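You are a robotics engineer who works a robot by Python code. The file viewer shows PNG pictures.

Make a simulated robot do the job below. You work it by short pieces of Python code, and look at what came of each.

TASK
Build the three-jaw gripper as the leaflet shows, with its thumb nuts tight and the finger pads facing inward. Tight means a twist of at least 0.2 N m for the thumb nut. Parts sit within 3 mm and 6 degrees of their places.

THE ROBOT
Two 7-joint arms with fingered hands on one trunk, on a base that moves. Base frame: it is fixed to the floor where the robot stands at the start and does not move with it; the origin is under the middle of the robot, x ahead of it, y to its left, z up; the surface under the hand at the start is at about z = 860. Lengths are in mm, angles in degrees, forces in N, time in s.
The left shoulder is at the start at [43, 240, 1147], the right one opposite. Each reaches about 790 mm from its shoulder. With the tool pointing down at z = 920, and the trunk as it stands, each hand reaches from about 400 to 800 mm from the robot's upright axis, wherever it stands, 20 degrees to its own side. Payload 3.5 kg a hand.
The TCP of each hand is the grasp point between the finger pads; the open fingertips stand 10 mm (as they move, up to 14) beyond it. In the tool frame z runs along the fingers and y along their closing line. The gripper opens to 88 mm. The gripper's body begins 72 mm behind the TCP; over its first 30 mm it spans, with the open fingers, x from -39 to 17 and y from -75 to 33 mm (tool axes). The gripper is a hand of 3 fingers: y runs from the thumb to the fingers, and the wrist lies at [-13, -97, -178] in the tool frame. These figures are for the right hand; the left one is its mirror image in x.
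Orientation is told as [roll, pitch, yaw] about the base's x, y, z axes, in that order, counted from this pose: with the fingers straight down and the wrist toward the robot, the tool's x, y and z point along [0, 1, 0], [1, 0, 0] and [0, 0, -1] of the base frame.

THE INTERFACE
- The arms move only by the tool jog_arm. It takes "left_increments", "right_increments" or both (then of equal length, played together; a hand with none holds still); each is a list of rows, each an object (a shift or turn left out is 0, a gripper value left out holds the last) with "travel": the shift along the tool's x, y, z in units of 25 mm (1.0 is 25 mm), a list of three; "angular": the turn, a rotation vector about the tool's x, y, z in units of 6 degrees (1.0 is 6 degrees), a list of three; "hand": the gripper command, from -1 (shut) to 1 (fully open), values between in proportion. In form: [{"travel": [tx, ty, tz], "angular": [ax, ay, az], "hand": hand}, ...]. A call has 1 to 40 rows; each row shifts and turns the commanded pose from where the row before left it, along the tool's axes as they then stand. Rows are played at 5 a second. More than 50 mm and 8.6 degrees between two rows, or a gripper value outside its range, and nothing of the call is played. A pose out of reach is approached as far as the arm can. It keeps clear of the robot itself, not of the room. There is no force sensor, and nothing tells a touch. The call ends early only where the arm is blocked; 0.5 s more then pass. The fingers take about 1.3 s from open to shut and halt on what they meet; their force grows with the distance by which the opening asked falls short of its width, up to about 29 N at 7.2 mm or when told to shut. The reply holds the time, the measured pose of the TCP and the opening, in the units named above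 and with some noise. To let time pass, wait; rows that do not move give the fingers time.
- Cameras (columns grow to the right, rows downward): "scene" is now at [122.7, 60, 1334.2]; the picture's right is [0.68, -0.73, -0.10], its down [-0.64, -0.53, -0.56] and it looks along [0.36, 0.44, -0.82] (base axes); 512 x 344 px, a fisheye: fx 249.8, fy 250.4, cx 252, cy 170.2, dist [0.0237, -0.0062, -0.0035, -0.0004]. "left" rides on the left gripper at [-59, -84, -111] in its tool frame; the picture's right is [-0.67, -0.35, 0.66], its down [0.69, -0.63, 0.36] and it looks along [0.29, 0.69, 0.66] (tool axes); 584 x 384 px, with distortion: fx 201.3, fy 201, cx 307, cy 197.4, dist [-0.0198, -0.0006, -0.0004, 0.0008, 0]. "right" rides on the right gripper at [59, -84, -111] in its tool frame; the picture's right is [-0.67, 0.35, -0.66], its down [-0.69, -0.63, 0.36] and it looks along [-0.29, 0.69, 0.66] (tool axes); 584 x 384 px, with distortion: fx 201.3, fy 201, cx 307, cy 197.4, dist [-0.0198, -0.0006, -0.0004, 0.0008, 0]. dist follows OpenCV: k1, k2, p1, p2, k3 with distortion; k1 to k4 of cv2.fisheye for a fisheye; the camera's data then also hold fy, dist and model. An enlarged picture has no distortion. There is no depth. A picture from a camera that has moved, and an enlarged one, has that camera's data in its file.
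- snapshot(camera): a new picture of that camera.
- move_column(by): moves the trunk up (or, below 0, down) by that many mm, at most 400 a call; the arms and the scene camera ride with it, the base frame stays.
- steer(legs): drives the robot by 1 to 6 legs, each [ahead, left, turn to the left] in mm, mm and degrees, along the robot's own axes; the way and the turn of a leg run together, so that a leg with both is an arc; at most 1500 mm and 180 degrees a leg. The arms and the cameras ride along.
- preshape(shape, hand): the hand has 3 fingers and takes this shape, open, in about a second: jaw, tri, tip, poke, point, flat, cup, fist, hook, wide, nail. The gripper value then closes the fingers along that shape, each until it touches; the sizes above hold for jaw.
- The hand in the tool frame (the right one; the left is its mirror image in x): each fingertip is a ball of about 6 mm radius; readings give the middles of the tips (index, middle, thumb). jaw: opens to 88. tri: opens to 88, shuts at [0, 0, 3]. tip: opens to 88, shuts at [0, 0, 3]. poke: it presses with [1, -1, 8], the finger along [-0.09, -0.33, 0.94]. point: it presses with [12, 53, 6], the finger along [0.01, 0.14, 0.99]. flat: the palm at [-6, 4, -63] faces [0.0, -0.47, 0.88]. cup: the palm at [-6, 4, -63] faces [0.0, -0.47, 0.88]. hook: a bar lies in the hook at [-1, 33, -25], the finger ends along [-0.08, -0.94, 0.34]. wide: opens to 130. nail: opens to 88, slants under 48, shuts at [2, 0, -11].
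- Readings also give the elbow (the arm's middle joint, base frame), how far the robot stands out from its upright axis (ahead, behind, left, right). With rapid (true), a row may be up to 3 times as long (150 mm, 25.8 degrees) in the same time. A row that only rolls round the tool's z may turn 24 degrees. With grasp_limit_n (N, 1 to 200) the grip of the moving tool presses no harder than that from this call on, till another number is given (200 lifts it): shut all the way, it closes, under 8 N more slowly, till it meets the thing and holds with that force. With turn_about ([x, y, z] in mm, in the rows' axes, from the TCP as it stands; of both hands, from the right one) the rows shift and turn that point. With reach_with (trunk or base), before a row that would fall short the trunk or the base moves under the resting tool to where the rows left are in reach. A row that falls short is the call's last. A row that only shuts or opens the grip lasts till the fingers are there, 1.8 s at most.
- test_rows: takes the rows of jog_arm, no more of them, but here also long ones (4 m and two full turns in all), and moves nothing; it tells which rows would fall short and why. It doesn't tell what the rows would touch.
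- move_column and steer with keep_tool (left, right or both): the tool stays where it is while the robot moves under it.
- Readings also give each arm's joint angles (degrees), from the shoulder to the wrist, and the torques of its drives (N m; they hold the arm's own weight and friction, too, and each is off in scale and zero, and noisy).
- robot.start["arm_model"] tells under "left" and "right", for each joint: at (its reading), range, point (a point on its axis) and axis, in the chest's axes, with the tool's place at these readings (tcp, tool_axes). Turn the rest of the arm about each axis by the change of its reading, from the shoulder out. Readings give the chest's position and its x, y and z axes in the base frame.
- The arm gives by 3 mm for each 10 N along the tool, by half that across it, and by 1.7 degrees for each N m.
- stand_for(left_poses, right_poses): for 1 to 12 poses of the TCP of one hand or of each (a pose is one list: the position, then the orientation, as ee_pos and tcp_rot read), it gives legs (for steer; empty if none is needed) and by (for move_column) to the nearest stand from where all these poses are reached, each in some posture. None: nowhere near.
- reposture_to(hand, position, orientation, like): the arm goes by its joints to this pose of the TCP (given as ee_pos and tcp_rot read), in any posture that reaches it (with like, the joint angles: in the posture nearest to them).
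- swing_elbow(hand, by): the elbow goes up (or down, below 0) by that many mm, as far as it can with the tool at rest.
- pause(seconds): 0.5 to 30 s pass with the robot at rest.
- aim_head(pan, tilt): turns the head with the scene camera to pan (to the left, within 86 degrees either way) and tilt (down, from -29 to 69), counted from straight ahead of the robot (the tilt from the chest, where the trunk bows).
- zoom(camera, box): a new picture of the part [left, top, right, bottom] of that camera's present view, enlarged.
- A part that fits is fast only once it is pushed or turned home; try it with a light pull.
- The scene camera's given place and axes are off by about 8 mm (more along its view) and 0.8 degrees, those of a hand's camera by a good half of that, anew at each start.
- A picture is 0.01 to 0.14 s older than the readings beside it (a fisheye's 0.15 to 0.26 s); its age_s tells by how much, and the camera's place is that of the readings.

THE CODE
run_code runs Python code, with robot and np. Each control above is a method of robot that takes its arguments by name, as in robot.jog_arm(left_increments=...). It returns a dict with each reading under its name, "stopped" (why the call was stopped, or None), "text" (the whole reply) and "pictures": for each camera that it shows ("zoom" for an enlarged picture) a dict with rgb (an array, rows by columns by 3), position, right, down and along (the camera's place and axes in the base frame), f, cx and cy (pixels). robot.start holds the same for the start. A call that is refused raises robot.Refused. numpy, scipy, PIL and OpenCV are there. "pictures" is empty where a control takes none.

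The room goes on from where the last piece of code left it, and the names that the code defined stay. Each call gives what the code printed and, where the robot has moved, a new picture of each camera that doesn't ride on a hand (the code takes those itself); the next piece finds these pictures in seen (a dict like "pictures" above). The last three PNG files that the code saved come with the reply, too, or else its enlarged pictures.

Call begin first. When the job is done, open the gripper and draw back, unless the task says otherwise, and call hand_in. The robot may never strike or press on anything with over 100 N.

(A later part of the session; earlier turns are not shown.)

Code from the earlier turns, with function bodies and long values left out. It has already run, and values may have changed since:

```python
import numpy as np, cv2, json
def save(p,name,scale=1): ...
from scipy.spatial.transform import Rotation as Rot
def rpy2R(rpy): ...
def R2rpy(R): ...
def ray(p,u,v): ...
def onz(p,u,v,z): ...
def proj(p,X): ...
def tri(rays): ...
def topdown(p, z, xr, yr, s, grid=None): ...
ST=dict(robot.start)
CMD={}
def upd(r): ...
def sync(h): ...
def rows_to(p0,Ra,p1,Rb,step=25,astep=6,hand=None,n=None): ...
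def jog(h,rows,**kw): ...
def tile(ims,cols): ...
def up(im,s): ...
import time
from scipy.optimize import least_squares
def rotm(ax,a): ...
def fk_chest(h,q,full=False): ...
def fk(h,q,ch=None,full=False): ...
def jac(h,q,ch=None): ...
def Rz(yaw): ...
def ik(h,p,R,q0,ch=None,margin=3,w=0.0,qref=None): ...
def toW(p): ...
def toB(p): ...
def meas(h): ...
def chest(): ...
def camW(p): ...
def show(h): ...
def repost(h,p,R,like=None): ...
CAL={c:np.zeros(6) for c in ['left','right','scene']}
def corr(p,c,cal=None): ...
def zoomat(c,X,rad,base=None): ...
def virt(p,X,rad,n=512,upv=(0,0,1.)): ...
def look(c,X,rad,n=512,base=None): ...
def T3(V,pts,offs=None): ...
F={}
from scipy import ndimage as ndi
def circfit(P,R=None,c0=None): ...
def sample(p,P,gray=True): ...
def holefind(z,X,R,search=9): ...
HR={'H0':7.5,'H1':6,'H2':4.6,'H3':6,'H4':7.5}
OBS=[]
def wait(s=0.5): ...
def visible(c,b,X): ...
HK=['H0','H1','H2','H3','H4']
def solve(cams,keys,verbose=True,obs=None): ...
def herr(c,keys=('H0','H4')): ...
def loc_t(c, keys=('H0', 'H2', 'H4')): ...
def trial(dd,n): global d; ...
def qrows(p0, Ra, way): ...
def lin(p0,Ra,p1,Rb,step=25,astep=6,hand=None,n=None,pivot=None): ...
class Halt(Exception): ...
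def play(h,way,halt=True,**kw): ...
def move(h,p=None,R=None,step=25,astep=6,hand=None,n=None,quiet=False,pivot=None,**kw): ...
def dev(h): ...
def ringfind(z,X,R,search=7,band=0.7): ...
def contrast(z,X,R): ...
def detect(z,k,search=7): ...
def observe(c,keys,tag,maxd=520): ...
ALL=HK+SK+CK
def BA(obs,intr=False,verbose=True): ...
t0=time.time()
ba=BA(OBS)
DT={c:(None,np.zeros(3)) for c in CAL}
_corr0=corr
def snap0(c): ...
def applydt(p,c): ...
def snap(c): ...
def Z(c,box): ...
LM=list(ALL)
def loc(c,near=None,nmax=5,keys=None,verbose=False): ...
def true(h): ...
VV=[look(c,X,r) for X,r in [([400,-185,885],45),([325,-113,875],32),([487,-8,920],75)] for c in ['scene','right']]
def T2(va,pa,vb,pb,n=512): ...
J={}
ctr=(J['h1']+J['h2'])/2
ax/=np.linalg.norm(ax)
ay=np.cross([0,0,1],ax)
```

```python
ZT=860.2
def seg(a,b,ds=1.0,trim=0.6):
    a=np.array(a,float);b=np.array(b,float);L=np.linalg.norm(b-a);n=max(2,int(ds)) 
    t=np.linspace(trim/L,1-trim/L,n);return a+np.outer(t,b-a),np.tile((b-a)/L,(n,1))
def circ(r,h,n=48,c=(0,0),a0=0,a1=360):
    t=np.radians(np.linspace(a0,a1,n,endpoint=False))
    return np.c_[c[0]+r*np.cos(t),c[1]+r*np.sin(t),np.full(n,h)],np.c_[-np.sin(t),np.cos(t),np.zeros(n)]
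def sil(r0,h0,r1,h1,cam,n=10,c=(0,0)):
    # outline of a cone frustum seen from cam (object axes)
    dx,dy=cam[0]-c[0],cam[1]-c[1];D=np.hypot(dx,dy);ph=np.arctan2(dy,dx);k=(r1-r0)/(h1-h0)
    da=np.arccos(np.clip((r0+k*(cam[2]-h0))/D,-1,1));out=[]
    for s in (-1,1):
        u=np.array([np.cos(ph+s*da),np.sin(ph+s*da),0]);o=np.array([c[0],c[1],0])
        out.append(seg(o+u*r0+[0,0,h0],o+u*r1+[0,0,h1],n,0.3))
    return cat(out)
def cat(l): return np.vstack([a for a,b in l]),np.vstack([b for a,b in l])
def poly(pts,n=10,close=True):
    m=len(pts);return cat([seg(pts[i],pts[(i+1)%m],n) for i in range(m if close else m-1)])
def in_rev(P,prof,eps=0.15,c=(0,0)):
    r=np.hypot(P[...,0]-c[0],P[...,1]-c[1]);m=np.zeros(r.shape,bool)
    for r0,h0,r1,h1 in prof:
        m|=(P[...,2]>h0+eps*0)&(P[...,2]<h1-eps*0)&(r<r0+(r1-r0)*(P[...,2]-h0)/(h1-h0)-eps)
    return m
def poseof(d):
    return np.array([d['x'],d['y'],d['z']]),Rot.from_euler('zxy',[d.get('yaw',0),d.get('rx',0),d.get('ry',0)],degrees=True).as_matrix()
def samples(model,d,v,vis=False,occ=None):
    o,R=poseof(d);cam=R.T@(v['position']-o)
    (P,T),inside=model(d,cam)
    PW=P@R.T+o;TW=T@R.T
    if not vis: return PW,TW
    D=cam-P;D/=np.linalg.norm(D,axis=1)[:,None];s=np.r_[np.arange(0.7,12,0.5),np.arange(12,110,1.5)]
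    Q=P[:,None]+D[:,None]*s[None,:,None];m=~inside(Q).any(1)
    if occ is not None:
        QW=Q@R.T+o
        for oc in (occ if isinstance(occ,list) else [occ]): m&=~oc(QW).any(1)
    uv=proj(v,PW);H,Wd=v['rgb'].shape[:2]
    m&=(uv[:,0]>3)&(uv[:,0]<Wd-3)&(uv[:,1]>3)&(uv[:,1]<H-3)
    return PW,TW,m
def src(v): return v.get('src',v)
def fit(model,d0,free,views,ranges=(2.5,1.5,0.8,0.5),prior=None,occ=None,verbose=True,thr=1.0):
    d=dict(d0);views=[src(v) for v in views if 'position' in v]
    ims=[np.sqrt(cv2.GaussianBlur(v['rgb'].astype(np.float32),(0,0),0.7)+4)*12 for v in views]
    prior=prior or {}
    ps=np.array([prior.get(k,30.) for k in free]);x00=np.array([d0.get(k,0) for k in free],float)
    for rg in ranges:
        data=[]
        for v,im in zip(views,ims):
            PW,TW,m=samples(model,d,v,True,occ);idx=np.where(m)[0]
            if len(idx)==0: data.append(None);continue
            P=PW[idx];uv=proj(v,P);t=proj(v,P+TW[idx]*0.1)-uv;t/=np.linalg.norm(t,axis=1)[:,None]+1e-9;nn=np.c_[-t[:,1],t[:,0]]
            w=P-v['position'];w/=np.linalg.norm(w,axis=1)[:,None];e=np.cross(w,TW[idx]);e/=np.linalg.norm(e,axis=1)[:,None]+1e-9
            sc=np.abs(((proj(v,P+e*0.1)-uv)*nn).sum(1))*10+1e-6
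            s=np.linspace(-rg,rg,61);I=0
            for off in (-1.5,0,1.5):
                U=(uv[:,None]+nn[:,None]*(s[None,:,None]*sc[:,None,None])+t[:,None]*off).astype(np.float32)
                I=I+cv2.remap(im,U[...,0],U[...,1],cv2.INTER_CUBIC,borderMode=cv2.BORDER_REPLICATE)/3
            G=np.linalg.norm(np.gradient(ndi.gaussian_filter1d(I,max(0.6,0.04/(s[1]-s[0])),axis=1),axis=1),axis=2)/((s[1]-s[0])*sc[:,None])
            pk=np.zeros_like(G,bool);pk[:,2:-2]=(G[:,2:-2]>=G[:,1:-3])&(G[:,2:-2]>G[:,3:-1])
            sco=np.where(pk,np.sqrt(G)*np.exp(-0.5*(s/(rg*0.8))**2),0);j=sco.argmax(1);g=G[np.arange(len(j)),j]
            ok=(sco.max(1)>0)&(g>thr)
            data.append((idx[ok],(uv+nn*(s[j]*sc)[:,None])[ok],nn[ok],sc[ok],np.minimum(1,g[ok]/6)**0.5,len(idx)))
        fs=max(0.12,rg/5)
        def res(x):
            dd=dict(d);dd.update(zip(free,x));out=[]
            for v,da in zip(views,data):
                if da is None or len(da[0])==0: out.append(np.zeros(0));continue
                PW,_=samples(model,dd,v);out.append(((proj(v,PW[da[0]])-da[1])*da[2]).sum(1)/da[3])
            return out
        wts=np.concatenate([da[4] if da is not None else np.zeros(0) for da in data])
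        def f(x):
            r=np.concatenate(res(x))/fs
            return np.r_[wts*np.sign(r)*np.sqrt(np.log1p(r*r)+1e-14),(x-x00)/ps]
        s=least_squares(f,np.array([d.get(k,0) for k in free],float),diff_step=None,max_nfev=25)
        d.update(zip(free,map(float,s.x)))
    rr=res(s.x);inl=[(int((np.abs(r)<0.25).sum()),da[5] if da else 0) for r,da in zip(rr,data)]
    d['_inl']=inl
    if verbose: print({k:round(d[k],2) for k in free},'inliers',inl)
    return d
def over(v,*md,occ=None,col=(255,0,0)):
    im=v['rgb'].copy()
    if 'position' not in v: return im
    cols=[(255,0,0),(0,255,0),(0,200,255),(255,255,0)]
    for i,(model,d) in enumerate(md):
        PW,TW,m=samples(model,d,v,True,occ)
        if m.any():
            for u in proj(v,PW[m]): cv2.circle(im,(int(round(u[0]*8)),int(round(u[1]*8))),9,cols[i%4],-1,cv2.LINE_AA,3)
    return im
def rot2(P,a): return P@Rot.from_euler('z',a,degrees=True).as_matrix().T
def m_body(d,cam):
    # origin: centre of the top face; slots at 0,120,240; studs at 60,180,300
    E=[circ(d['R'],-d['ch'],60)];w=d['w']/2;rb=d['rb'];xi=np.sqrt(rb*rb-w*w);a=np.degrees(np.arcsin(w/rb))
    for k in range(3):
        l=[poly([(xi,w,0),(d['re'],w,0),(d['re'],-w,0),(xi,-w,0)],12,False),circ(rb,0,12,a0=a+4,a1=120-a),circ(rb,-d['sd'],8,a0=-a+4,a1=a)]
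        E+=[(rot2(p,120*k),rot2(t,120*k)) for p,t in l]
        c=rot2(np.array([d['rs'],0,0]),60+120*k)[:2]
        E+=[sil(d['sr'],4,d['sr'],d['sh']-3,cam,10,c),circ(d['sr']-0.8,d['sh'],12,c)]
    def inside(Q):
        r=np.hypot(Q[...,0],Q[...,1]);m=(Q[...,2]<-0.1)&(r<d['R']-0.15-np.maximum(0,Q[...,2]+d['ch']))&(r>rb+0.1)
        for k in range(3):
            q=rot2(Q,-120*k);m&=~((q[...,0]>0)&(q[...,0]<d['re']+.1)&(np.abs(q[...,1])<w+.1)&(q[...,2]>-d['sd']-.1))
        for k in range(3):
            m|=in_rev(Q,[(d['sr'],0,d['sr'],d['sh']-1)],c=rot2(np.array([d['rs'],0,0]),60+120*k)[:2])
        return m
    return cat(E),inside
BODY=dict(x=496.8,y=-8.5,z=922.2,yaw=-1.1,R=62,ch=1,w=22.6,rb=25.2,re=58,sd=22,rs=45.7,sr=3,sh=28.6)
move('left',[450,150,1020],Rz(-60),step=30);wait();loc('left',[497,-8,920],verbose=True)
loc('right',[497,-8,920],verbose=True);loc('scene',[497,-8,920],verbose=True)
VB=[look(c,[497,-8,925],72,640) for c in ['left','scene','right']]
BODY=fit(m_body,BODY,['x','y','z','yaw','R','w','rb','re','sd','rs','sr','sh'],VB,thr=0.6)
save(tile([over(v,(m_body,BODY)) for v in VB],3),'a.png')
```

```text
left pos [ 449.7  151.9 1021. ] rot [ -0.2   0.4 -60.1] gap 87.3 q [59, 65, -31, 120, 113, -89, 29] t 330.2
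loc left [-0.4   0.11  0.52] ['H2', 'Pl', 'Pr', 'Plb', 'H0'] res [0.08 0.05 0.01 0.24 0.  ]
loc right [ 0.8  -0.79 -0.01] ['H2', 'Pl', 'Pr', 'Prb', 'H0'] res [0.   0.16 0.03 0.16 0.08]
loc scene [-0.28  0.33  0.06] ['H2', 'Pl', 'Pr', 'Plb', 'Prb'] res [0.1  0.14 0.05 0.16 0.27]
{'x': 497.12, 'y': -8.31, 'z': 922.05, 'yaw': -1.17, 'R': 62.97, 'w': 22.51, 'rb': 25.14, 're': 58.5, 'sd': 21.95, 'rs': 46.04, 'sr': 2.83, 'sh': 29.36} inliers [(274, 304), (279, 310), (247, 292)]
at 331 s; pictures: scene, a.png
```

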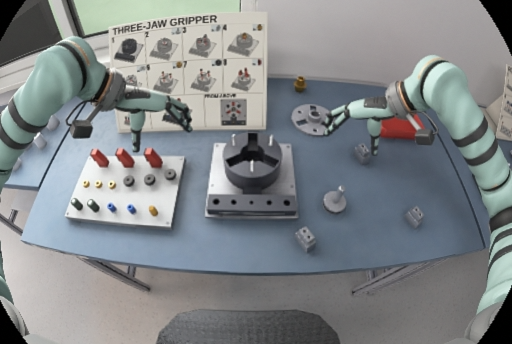

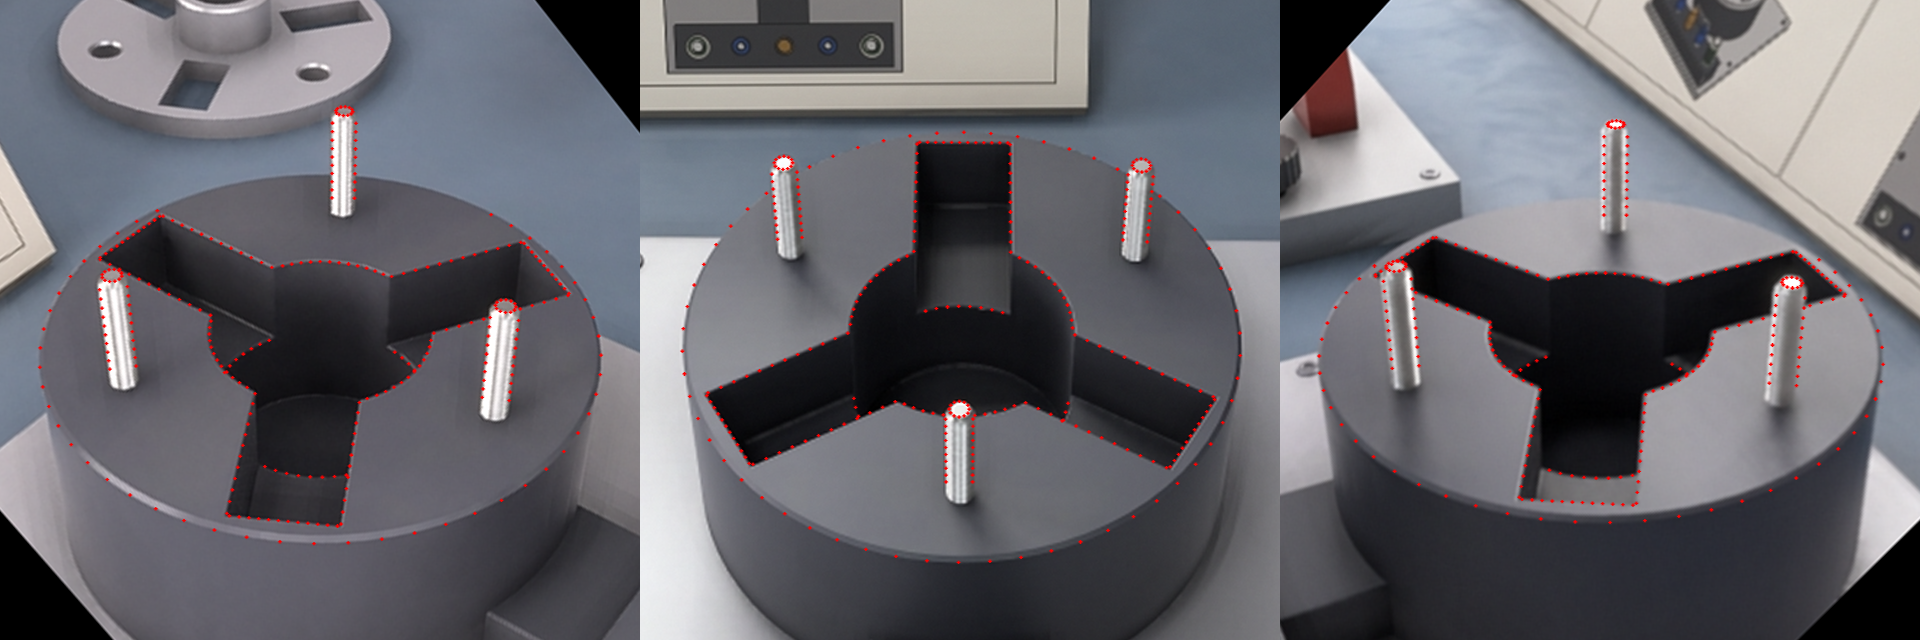

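```python
BC=np.array([BODY['x'],BODY['y'],BODY['z']])
# bore depth
def m_bb(d,cam):
    return circ(BODY['rb']-0.3,d['dep'],90),m_body(BODY,cam)[1]
o,dd=ray(VB[1],965-640,365);t=(BC[0]+BODY['rb']-o[0])/dd[0];print('bore floor',o+t*dd)
def m_piston(d,cam):
    R,H,r,L=d['R'],d['H'],d['r'],d['L']
    E=[circ(R,H-1,48),circ(R-1,H,48),circ(R,d['g0'],48),circ(R,d['g1'],48),sil(R,1,R,H-1,cam,5),sil(r,H+3,r,L-3,cam,25),circ(r-2,L,20),circ(r,L-2,20)]
    return cat(E),lambda Q:in_rev(Q,[(R,0,R,H-1),(R,H-1,R-1,H),(r,H,r,L-2),(r,L-2,r-2,L)])
PIS=dict(x=403.36,y=-183.58,z=ZT,R=24.5,H=14,r=7,L=70,g0=5,g1=9)
VP=[look(c,[403,-183.6,890],48) for c in ['left','scene','right']]
PIS=fit(m_piston,PIS,['x','y','R','H','r','L','g0','g1'],VP)
def m_jaw(d,cam):
    # origin under the middle of the two holes; +x = flat (outer) end
    w,wb,H,Hb=d['w']/2,d['wb']/2,d['H'],d['Hb'];xo,xt,xb,lb=d['xo'],d['xt'],d['xb'],d['lb']/2
    E=[poly([(lb,wb,Hb),(-lb,wb,Hb),(-lb,-wb,Hb),(lb,-wb,Hb)],12),poly([(xo,w,H),(xt,w,H),(xt,-w,H),(xo,-w,H)],14),poly([(xo,w,0),(xb,w,0),(xb,-w,0),(xo,-w,0)],14)]
    for s in (-1,1):
        E+=[seg((xo,s*w,0),(xo,s*w,H),8),seg((xb,s*w,0),(xt,s*w,H),8),seg((lb,s*wb,H),(lb,s*wb,Hb),5),seg((-lb,s*wb,H),(-lb,s*wb,Hb),5),circ(d['hr'],Hb,16,(s*d['hs'],0))]
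    def inside(Q):
        x,y,z=Q[...,0],Q[...,1],Q[...,2];e=0.12
        return ((np.abs(y)<w-e)&(z>e)&(z<H-e)&(x<xo-e)&(x>xb+(xt-xb)*z/H+e))|((np.abs(y)<wb-e)&(np.abs(x)<lb-e)&(z>H-1)&(z<Hb-e))
    return cat(E),inside
JA=dict(x=ctr[0],y=ctr[1],z=ZT,yaw=np.degrees(np.arctan2(ax[1],ax[0])),w=21.4,wb=15.6,H=21.5,Hb=36,xo=16.7,xt=-19.8,xb=-25.4,lb=27.6,hr=4,hs=7)
VJ=[look(c,[323,-110,877],34) for c in ['left','scene','right']]
JA=fit(m_jaw,JA,['x','y','yaw','w','wb','H','Hb','xo','xt','xb','lb','hr','hs'],VJ,ranges=(1.2,.8,.5))
save(tile([over(v,(m_piston,PIS)) for v in VP]+[over(v,(m_jaw,JA)) for v in VJ],3),'a.png')
```

```text
bore floor [522.26  -9.63 877.44]
{'x': 403.46, 'y': -183.85, 'R': 24.86, 'H': 18.25, 'r': 7.0, 'L': 70.22, 'g0': 6.98, 'g1': 11.61} inliers [(200, 224), (208, 236), (199, 224)]
{'x': 324.87, 'y': -109.01, 'yaw': 31.38, 'w': 21.3, 'wb': 15.74, 'H': 22.04, 'Hb': 36.02, 'xo': 16.75, 'xt': -20.19, 'xb': -25.64, 'lb': 27.92, 'hr': 3.79, 'hs': 6.9} inliers [(140, 184), (165, 184), (174, 195)]
at 331 s; pictures: a.png
```

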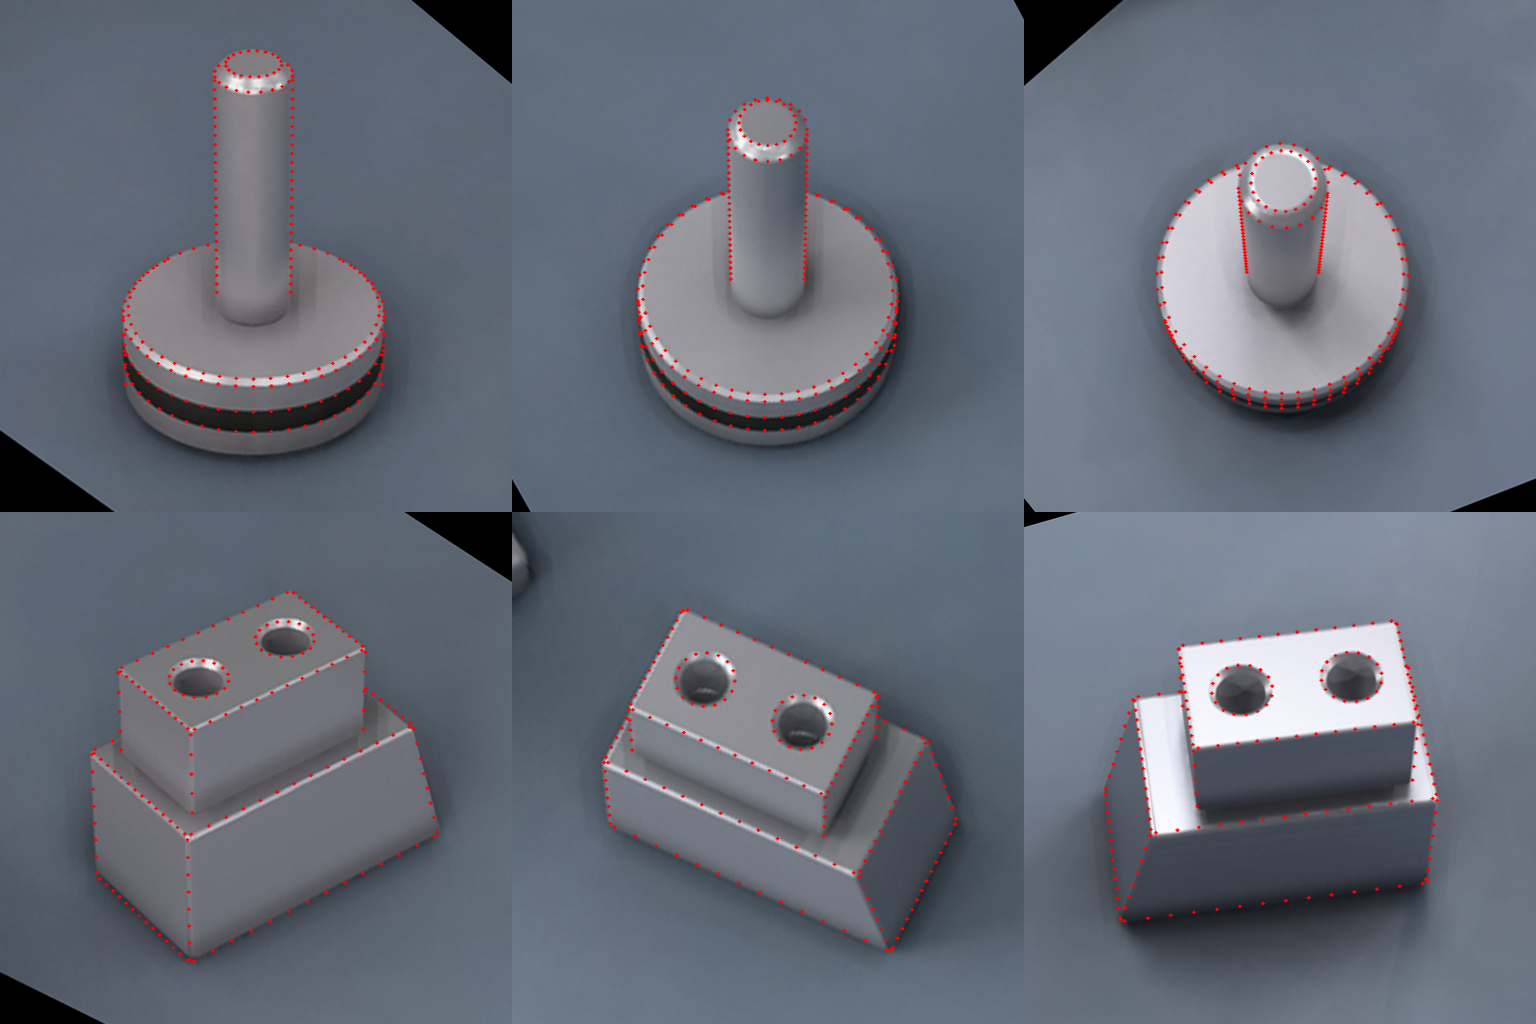

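```python
def grip(h,val,n=1,lim=None):
    kw={} if lim is None else {'grasp_limit_n':lim}
    o=upd(robot.jog_arm(**{h+'_increments':[{'hand':float(val)}]*n},**kw))
    if o['stopped']: print('STOPPED',o['stopped'])
    return o
def shape(h,s): return upd(robot.preshape(shape=s,hand=h))
def gapv(g): return float(np.clip(g/44-1,-1,1))
move('right',[450,-100,1020],Rz(0),step=30)
move('left',[430,130,1000],rpy2R([-25,0,-70]),step=30);wait()
def sideview(c,h,s=4):
    p,R=meas(h);z=zoomat(c,p+R@[0,0,-40],85)
    ys=np.arange(-70,80,1/s);zs=np.arange(-110,20,1/s);Y,Zz=np.meshgrid(ys,zs)
    P=p+Y[...,None]*R[:,1]+Zz[...,None]*R[:,2];im=sample(z,P,False).astype(np.uint8)[:, ::1].copy()
    ov=im.copy()
    for y in range(-60,80,20): cv2.line(ov,(int((y+70)*s),0),(int((y+70)*s),im.shape[0]),(255,255,0),1);cv2.putText(im,str(y),(int((y+70)*s),12),0,.4,(255,0,0))
    for zz in range(-100,20,20): cv2.line(ov,(0,int((zz+110)*s)),(im.shape[1],int((zz+110)*s)),(255,255,0),1);cv2.putText(im,str(zz),(0,int((zz+110)*s)),0,.4,(255,0,0))
    return cv2.addWeighted(im,.7,ov,.3,0)
ims=[]
for s in ['jaw','tri','tip','nail']:
    shape('right',s);grip('right',gapv(16));wait()
    print(s,ST['right_finger_gap'],ST['right_fingertips']);ims.append(sideview('left','right',3.2))
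    grip('right',gapv(40));wait();print(s,ST['right_finger_gap'],ST['right_fingertips']);ims.append(sideview('left','right',3.2))
shape('right','jaw')
save(tile(ims[::2]+ims[1::2],4),'a.png')
```

```text
right pos [ 451.6 -101.7 1019. ] rot [-0.1  0.1 -0.3] gap 87.7 q [80, 53, -55, 129, 100, -125, 128] t 333.0
left pos [ 431.7  130.3 1000.3] rot [-25.    0.1 -70. ] gap 87.3 q [58, 57, -34, 105, 138, -94, 20] t 335.1
jaw 15.6 [[5.0, 13.3, 2.7], [-9.2, 13.7, 3.6], [-0.4, -14.8, 3.0]]
jaw 37.6 [[5.1, 26.3, 3.1], [-9.6, 26.1, 5.2], [0.5, -25.8, 3.7]]
tri 16.1 [[6.9, 14.2, 2.8], [-7.9, 13.8, 2.4], [0.4, -13.1, 2.7]]
tri 38.8 [[7.4, 25.2, 3.4], [-6.9, 26.7, 3.1], [0.2, -26.6, 2.8]]
tip 15.9 [[0.1, 12.8, 2.6], [-7.5, -3.2, -39.6], [0.1, -13.2, 1.8]]
tip 40.0 [[0.0, 26.7, 2.7], [-8.0, -3.0, -39.6], [0.6, -27.5, 1.6]]
nail 16.4 [[2.9, 13.7, -9.5], [-7.1, -2.7, -38.8], [2.3, -15.2, -12.2]]
nail 41.0 [[-0.9, 26.1, -10.0], [-7.1, -2.7, -38.8], [1.2, -26.5, -12.0]]
at 358 s; pictures: scene, a.png
```

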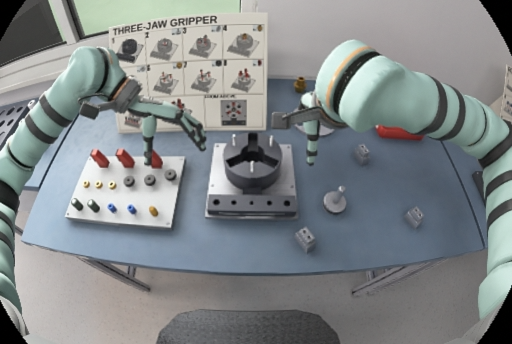

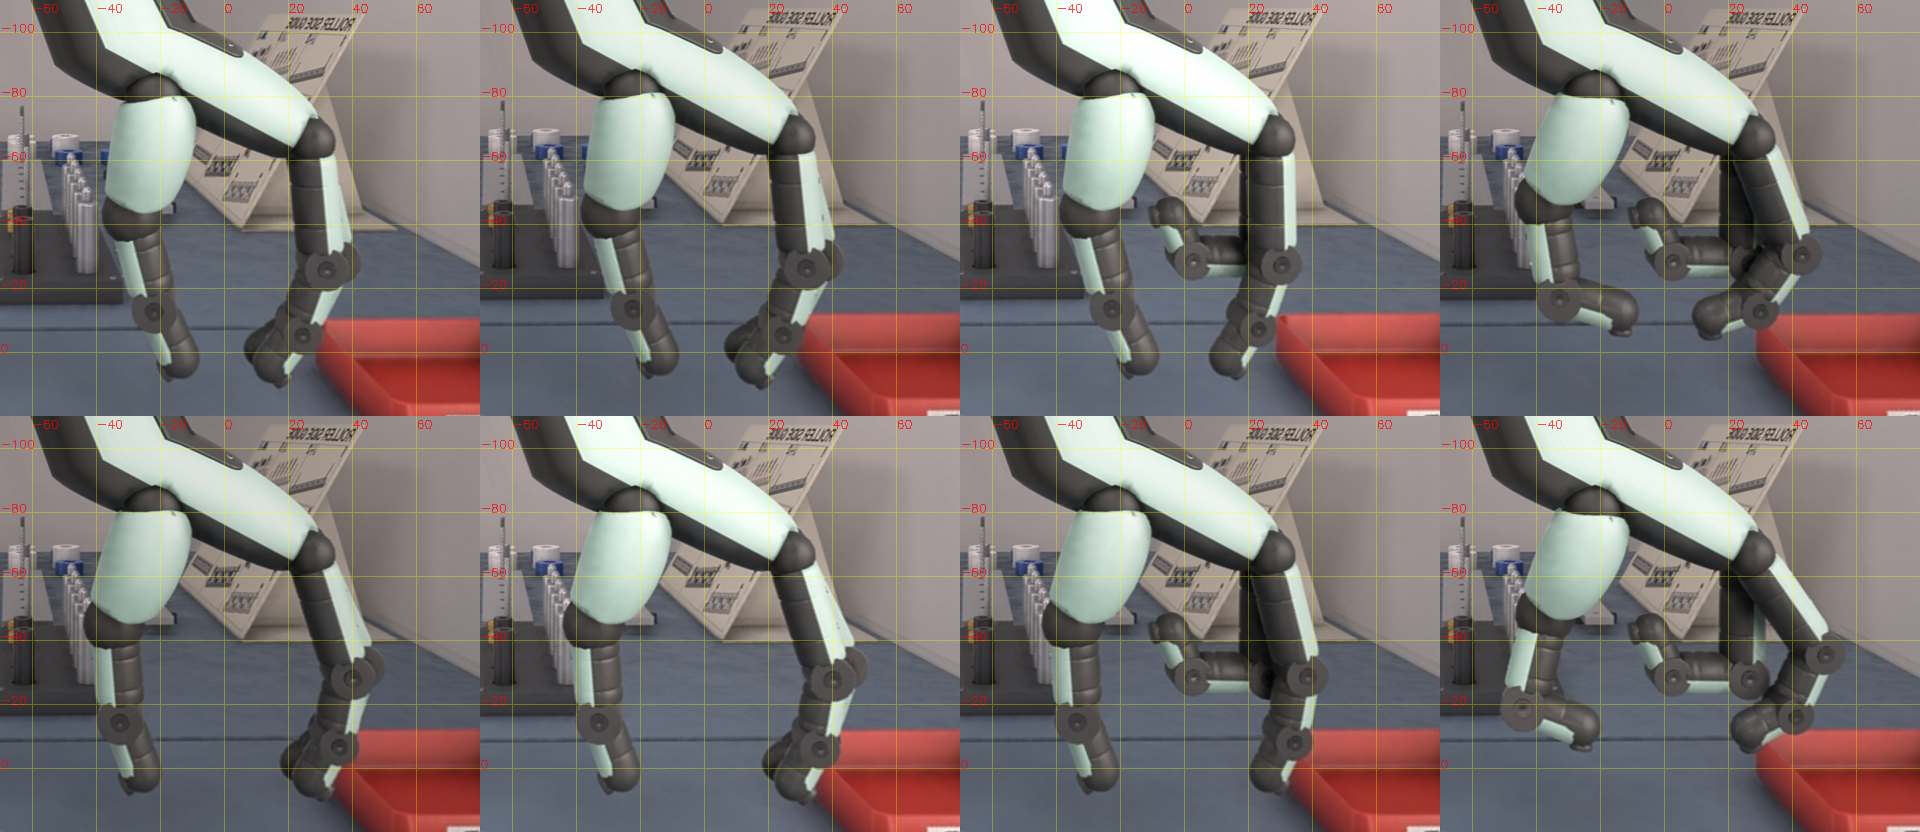

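```python
def capsule(Q,a,b,r):
    ab=b-a;t=np.clip(((Q-a)@ab)/(ab@ab),0,1);return np.linalg.norm(Q-a-t[...,None]*ab,axis=-1)<r
def handocc(h,m=1.2):
    p,R=true(h);T=np.array(ST[h+'_fingertips'],float);caps=[]
    for i,t in enumerate(T):
        if t[2]<-25: ch=[t,t+[0,7,12],t+[0,28,12],np.array([t[0],24,-66])];rr=[7,7,8]
        elif i<2: ch=[t,t+[0,10,-8],np.array([t[0]*1.2,24+0.6*t[1],-27]),np.array([t[0]*1.2,27,-66])];rr=[6.5,7.5,8]
        else: ch=[t,t+[0,-7,-15],np.array([t[0],-20+0.58*t[1],-42]),np.array([t[0],-22,-75])];rr=[6.5,7.5,13]
        for k in range(3): caps.append((p+R@ch[k],p+R@ch[k+1],rr[k]+m))
    def oc(Q):
        o=np.zeros(Q.shape[:-1],bool)
        for a,b,r in caps: o|=capsule(Q,a,b,r)
        return o
    return oc
BIAS={'left':[],'right':[]}
def where(h,near=None,verbose=True,nmax=4):
    t=loc(h,near,nmax=nmax);p,R=true(h);e=p-CMD[h][0]
    if verbose: print(h,'true',p,'true-cmd',e,'dt',t,'rot',R2rpy(R))
    return p,R
def tips(h):
    p,R=true(h);return p+np.array(ST[h+'_fingertips'])@R.T
move('left',[440,170,1030],Rz(-70),step=30)
shape('right','tri');grip('right',gapv(30))
Rg=Rz(90);G=np.array([PIS['x'],PIS['y'],ZT+61])
pg=G-Rg@[0,1.1,2.8]
move('right',pg+[0,0,70],Rg,step=30)
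move('right',pg+[0,0,20]);wait();where('right')
move('right',pg,step=7);wait();where('right');print(tips('right')-G)
loc('scene');loc('left')
V=[look(c,G,45) for c in ['left','scene','right']]
save(tile([v['rgb'] for v in V],3),'a.png')
```

```text
left pos [ 441.8  169.3 1031.4] rot [  0.1  -0.2 -69.8] gap 87.3 q [57, 66, -26, 118, 123, -91, 16] t 359.1
right pos [ 403.7 -184.5  992.9] rot [-0.2  0.  89.8] gap 29.9 q [45, 60, -18, 119, 133, -104, 0] t 365.4
right pos [ 403.7 -183.   944.3] rot [-0.1  0.  89.7] gap 29.9 q [39, 56, -18, 118, 126, -103, -4] t 366.3
right true [ 405.04 -183.32  944.85] true-cmd [1.57 1.65 0.82] dt [ 1.54 -0.38  0.25] rot [-0.1  0.  89.7]
right pos [ 404.4 -183.7  924.4] rot [-0.1  0.  89.7] gap 29.9 q [36, 54, -18, 118, 123, -102, -6] t 368.0
right true [ 405.22 -183.52  924.36] true-cmd [1.76 1.44 0.32] dt [ 0.81  0.07 -0.04] rot [-0.1  0.  89.7]
[[ -5.02  20.97   0.25]
 [  9.08  21.69   0.37]
 [  0.56 -20.86   1.36]]
at 369 s; pictures: scene, a.png
```

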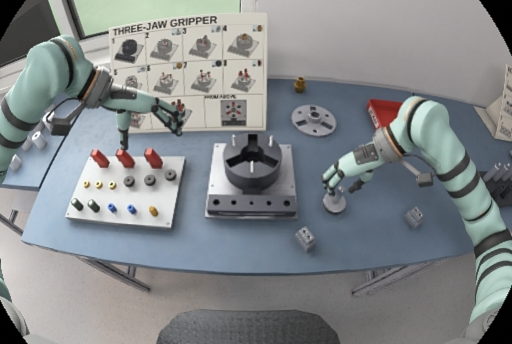

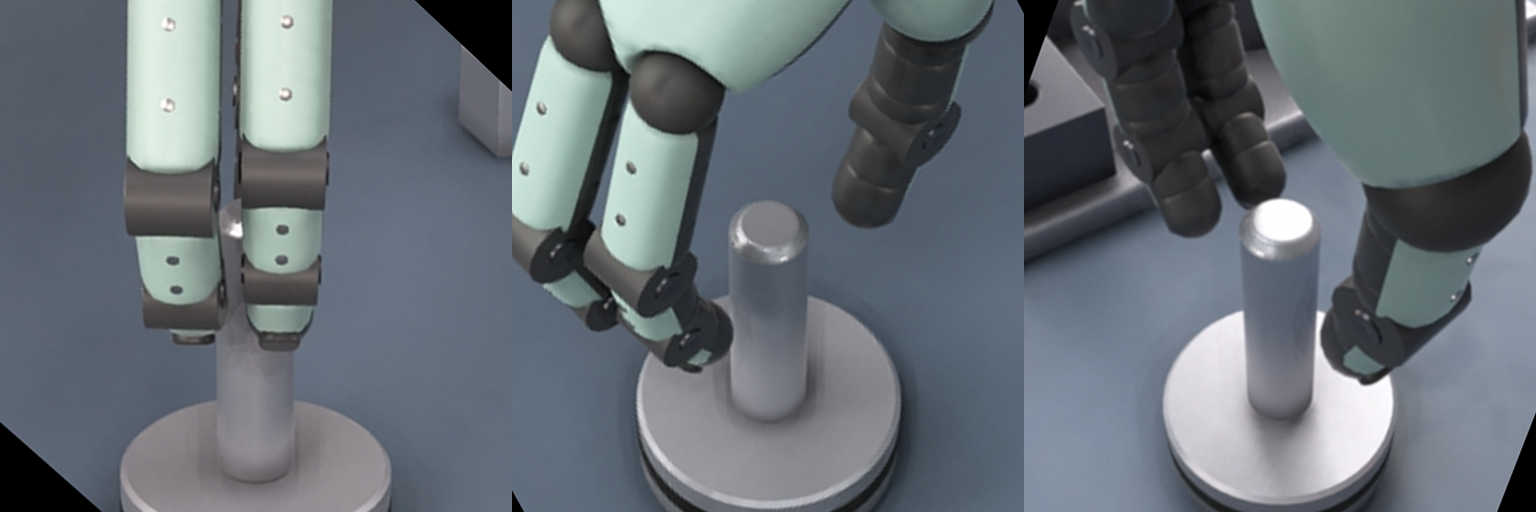

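```python
move('right',pg+[-1.9,-1.3,0]);wait();where('right');print(tips('right')-G)
grip('right',-1,lim=200);wait();show('right');where('right');print(tips('right')-G)
def views(X,rad,cams=('left','scene','right'),n=512,relocate=True,near=None):
    out=[]
    for c in cams:
        if relocate and not snap(c).get('loc'): loc(c,X if near is None else near,nmax=4)
        out.append(look(c,X,rad,n))
    return out
V=views(G-[0,0,28],50)
P1=fit(m_piston,PIS,['x','y','z','rx','ry'],V,occ=handocc('right'))
save(tile([over(v,(m_piston,P1),occ=handocc('right')) for v in V],3),'a.png')
```

```text
right pos [ 401.  -186.2  923.6] rot [-0.1 -0.1 89.7] gap 29.9 q [36, 55, -18, 118, 123, -102, -7] t 369.0
right true [ 402.02 -187.04  924.11] true-cmd [ 0.46 -0.79  0.08] dt [ 0.68 -0.91  0.41] rot [-0.1  0.  89.7]
[[ -8.22  17.44   0.  ]
 [  5.88  18.17   0.13]
 [ -2.64 -24.39   1.11]]
right pos [ 401.3 -186.1  923.7] rot [-0.1 -0.1 89.7] gap 7.5 q [36, 55, -18, 118, 123, -102, -7] t 371.5
right true [ 401.85 -186.97  924.1 ] true-cmd [ 0.29 -0.72  0.06] dt [ 0.6  -0.89  0.4 ] rot [-0.1 -0.1 89.7]
[[-7.8  -1.19  2.09]
 [ 6.56  8.34  0.13]
 [-3.24 -9.12  1.48]]
{'x': 403.75, 'y': -185.01, 'z': 860.8, 'rx': -1.68, 'ry': 1.45} inliers [(161, 173), (153, 168), (137, 161)]
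at 372 s; pictures: scene, a.png
```

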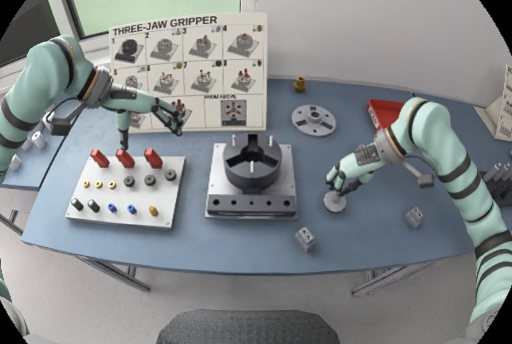

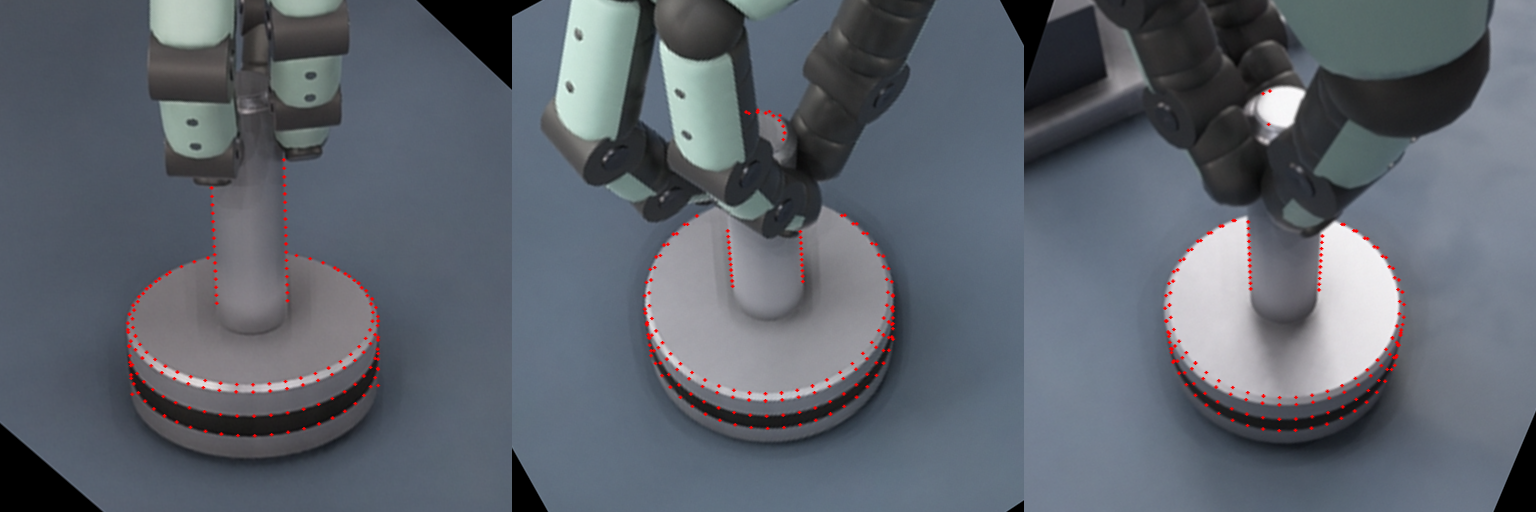

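```python
def opento(h,g,n=4):
    g0=ST[h+'_finger_gap']
    upd(robot.jog_arm(**{h+'_increments':[{'hand':gapv(x)} for x in np.linspace(g0,g,n+1)[1:]]}))
opento('right',28);wait()
V=views(G-[0,0,28],50)
PIS=fit(m_piston,PIS,['x','y'],V,occ=handocc('right'))
G=np.array([PIS['x'],PIS['y'],ZT+61])
def centre(h,target,R=None,tol=0.5,tries=6,near=None,zw=0.5,verbose=True):
    # small corrections until the picture-based TCP is within tol of the target
    es=[]
    for i in range(tries):
        p,_=where(h,near,False);e=p-target;es.append(p-CMD[h][0])
        if np.linalg.norm(e*[1,1,zw])<tol or i==tries-1: break
        b=np.sum(es,0)/(len(es)+0.7)
        new=target-b
        if np.linalg.norm(new-CMD[h][0])<0.5: new=new+[0,0,0.5 if CMD[h][0][2]<new[2] else -0.5]
        move(h,new,R,quiet=True)
    if verbose: print(h,'centred, err',e,'tries',i+1,'bias',np.mean(es,0))
    return e
tp=np.array(ST['right_fingertips']);print(tp)
centre('right',G-Rg@[0,1.5,2.8],tol=0.7);print(tips('right')-G)
grip('right',-1,lim=7);wait();show('right');where('right');print(tips('right')-G)
V=views(G-[0,0,28],50)
P1=fit(m_piston,PIS,['x','y','z','rx','ry'],V,occ=handocc('right'))
save(tile([over(v,(m_piston,P1),occ=handocc('right')) for v in V],3),'a.png')
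```

```text
{'x': 406.45, 'y': -183.65} inliers [(135, 161), (171, 198), (163, 191)]
[[  7.7  19.4   4. ]
 [ -6.7  19.7   2.7]
 [  0.2 -20.1   1.6]]
right centred, err [-1.29 -1.26 -1.57] tries 6 bias [ 0.67 -0.32 -0.23]
[[ -8.88  16.68  -2.79]
 [  5.52  16.9   -1.46]
 [ -1.59 -22.86  -0.37]]
right pos [ 405.  -185.6  922.5] rot [-0.1 -0.1 89.7] gap 7.7 q [36, 55, -18, 118, 123, -102, -7] t 378.4
right true [ 405.33 -186.4   922.34] true-cmd [-0.33 -1.35 -1.59] dt [ 0.33 -0.77 -0.16] rot [-0.1 -0.1 89.7]
[[ -8.79   1.49  -0.96]
 [  6.24   7.31  -1.83]
 [ -1.58 -14.65  -0.58]]
{'x': 407.96, 'y': -186.76, 'z': 860.13, 'rx': 0.06, 'ry': -0.01} inliers [(150, 166), (161, 183), (151, 177)]
at 378 s; pictures: scene, a.png
```

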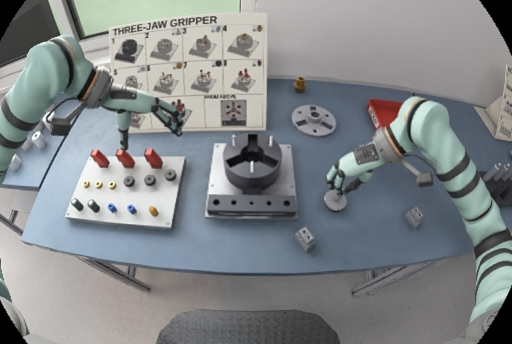

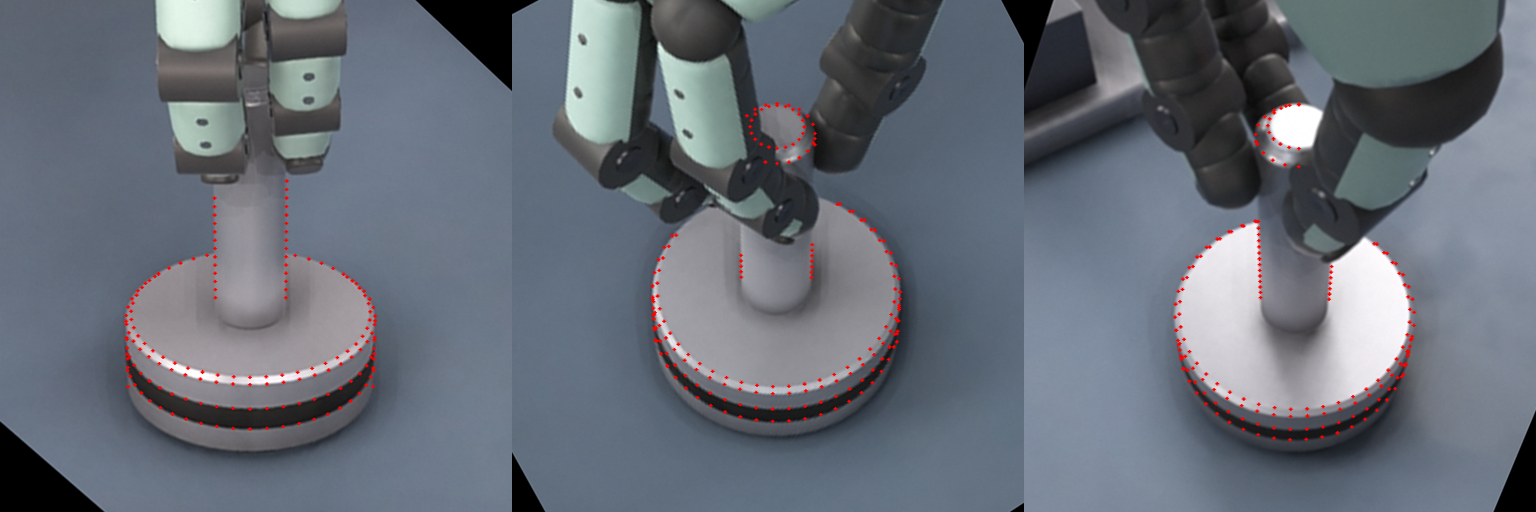

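```python
def inhand(h,d):
    p,R=true(h);o,Ro=poseof(d);return R.T@(o-p),R.T@Ro
def partat(h,IH,d,pose=None):
    p,R=true(h) if pose is None else pose;o=p+R@IH[0];e=Rot.from_matrix(R@IH[1]).as_euler('zxy',degrees=True)
    q=dict(d);q.update(x=o[0],y=o[1],z=o[2],yaw=e[0],rx=e[1],ry=e[2]);return q
def handfor(IH,o,Ro):
    R=Ro@IH[1].T;return np.array(o,float)-R@IH[0],R
IH=inhand('right',P1);print(IH[0])
p0=CMD['right'][0].copy()
move('right',p0+[0,0,16],step=5);wait();where('right')
P2=partat('right',IH,PIS);print(poseof(P2)[0])
V=views(poseof(P2)[0]+[0,0,30],50)
P2=fit(m_piston,P2,['x','y','z','rx','ry'],V,occ=handocc('right'))
IH=inhand('right',P2);print(IH[0])
if P2['z']>870:
    move('right',p0+[0,0,108],step=15)
    pt,Rt=handfor(IH,[BC[0],BC[1],966],np.eye(3))
    move('right',pt,step=15);wait();where('right')
    P2=partat('right',IH,PIS);print(poseof(P2)[0])
    V=views(poseof(P2)[0]+[0,0,20],60)
    P2=fit(m_piston,P2,['x','y','z','rx','ry'],V,occ=handocc('right'))
    IH=inhand('right',P2);print(IH[0])
save(tile([over(v,(m_piston,P2),occ=handocc('right')) for v in V],3),'a.png')
```

```text
[-2.52 -0.45 62.22]
right pos [ 404.9 -185.6  939.2] rot [-0.1  0.  89.7] gap 5.3 q [38, 56, -18, 118, 126, -102, -5] t 379.7
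right true [ 405.99 -185.92  938.79] true-cmd [ 0.32 -0.85 -1.15] dt [ 1.08 -0.34 -0.31] rot [-0.1  0.  89.7]
[ 408.61 -186.39  876.58]
{'x': 407.65, 'y': -189.36, 'z': 875.89, 'rx': -2.05, 'ry': 1.09} inliers [(147, 166), (156, 184), (137, 178)]
[-1.57 -3.43 62.9 ]
right pos [ 404.  -184.2 1032. ] rot [-0.1  0.  89.7] gap 4.8 q [52, 64, -19, 118, 139, -105, 3] t 381.9
right pos [ 494.8   -8.5 1027.2] rot [-0.1  0.  89.7] gap 6.4 q [74, 33, -36, 91, 120, -104, 7] t 385.8
right true [ 496.33   -9.14 1027.07] true-cmd [ 2.08 -2.02 -1.9 ] dt [ 1.51 -0.63 -0.13] rot [-0.1  0.  89.7]
[497.99 -12.58 964.17]
{'x': 498.93, 'y': -12.41, 'z': 963.63, 'rx': -2.62, 'ry': 1.6} inliers [(123, 167), (184, 206), (160, 179)]
[-2.51 -3.26 63.44]
at 386 s; pictures: scene, a.png
```

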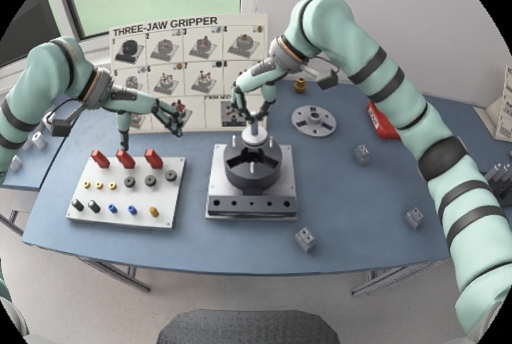

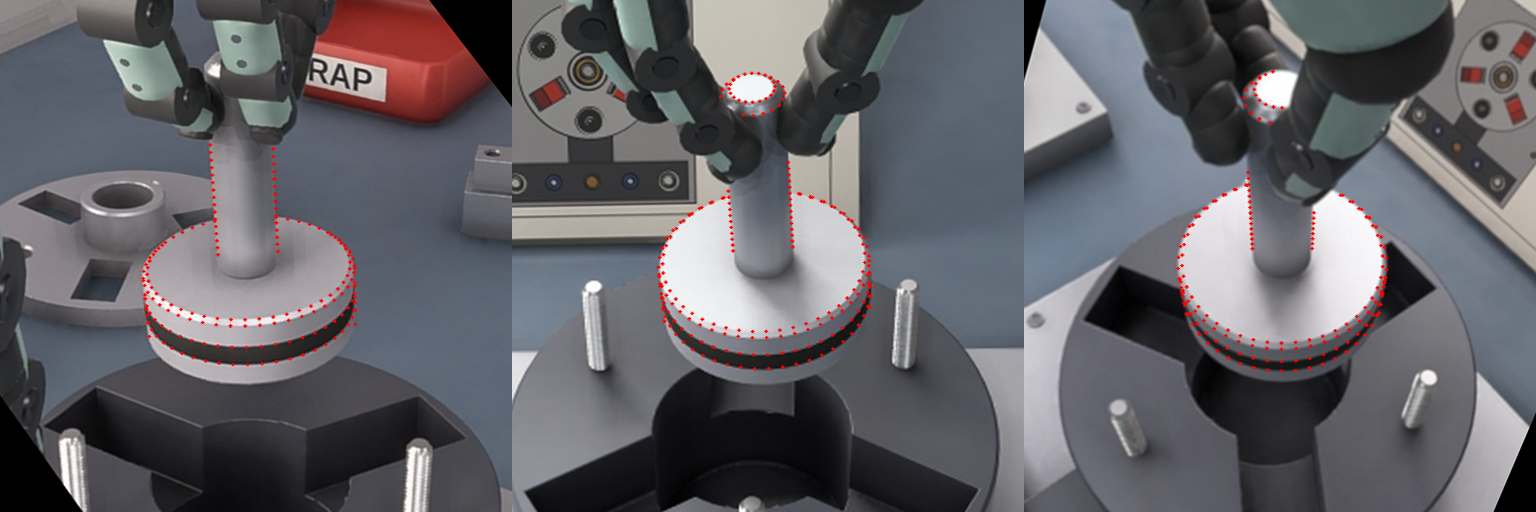

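```python
HELD={}
def hold(h,model,d,mid,rad,sym=True,free=None):
    HELD[h]=dict(model=model,d=d,mid=np.array(mid,float),rad=rad,sym=sym,IH=inhand(h,d),bias=[],free=free or (['x','y','z','rx','ry']+([] if sym else ['yaw'])))
def measure(h,cams=('left','scene','right'),ranges=(2.5,1.5,0.8,0.5),verbose=True,occ=None,prior=None):
    H=HELD[h];d=partat(h,H['IH'],H['d']);o,R=poseof(d);X=o+R@H['mid']
    loc(h,o,nmax=4);d=partat(h,H['IH'],H['d']);o,R=poseof(d);X=o+R@H['mid']
    V=views(X,H['rad'],cams,near=o);oc=[handocc(h)]+(occ or [])
    d=fit(H['model'],d,H['free'],V,ranges=ranges,occ=oc,verbose=False,prior=prior)
    H['d']=d;H['IH']=inhand(h,d);H['V']=V;H['oc']=oc;H['e']=true(h)[0]-CMD[h][0]
    if verbose: print('part',poseof(d)[0],'tilt %.1f %.1f yaw %.1f'%(d['rx'],d['ry'],d['yaw']),'inh',H['IH'][0],'hand-cmd',H['e'],d['_inl'],'gap',ST[h+'_finger_gap'])
    return d
def pic(h,name='a.png',extra=()):
    H=HELD[h];save(tile([over(v,(H['model'],H['d']),*extra,occ=H['oc']) for v in H['V']],3),name)
def upright(Ro):
    a=np.cross(Ro[:,2],[0,0,1.]);s=np.linalg.norm(a)
    return Ro if s<1e-9 else Rot.from_rotvec(a/s*np.arcsin(s)).as_matrix()@Ro
def aim(h,o,yaw=None,step=8,rot=True,**kw):
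    H=HELD[h];Rc=CMD[h][1]@H['IH'][1]
    Ro=upright(Rc) if yaw is None else Rot.from_euler('z',yaw,degrees=True).as_matrix()
    if not rot: Ro=Rc
    p,R=handfor(H['IH'],o,Ro);b=np.sum(H['bias'],0)/(len(H['bias'])+0.7) if H['bias'] else np.zeros(3)
    return move(h,p-b,R,step=step,astep=3,quiet=True,pivot=H['IH'][0],**kw)
def servo(h,o,yaw=None,n=3,**kw):
    for i in range(n):
        aim(h,o,yaw);d=measure(h,**kw);HELD[h]['bias'].append(HELD[h]['e'])
    print('off',poseof(d)[0]-o,'bias',np.mean(HELD[h]['bias'],0))
    return d
hold('right',m_piston,P2,[0,0,25],55)
servo('right',BC+[0,0,15],n=1)
servo('right',BC+[0,0,4.5],n=3)
pic('right')
```

```text
part [499.73  -8.07 935.87] tilt 1.0 -1.4 yaw 0.5 inh [-4.45 -2.75 63.96] hand-cmd [ 0.52 -0.2  -0.81] [(155, 167), (149, 205), (135, 177)] gap 6.7
off [ 2.61  0.24 -1.19] bias [ 0.52 -0.2  -0.81]
part [498.22  -7.43 926.38] tilt 0.6 -0.4 yaw 0.5 inh [-2.95 -1.94 62.32] hand-cmd [ 2.95  0.12 -2.32] [(157, 166), (80, 208), (105, 178)] gap 6.7
part [497.45  -8.43 927.26] tilt -0.0 0.5 yaw 0.4 inh [-1.09 -3.39 63.44] hand-cmd [3.25 1.17 0.71] [(155, 171), (157, 208), (156, 182)] gap 6.7
part [498.77  -7.32 926.88] tilt 0.2 -0.1 yaw 0.4 inh [-2.35 -1.78 63.91] hand-cmd [ 2.27 -0.22  0.14] [(146, 168), (79, 208), (142, 181)] gap 6.7
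off [1.65 0.99 0.33] bias [ 2.25  0.22 -0.57]
at 389 s; pictures: scene, a.png
```

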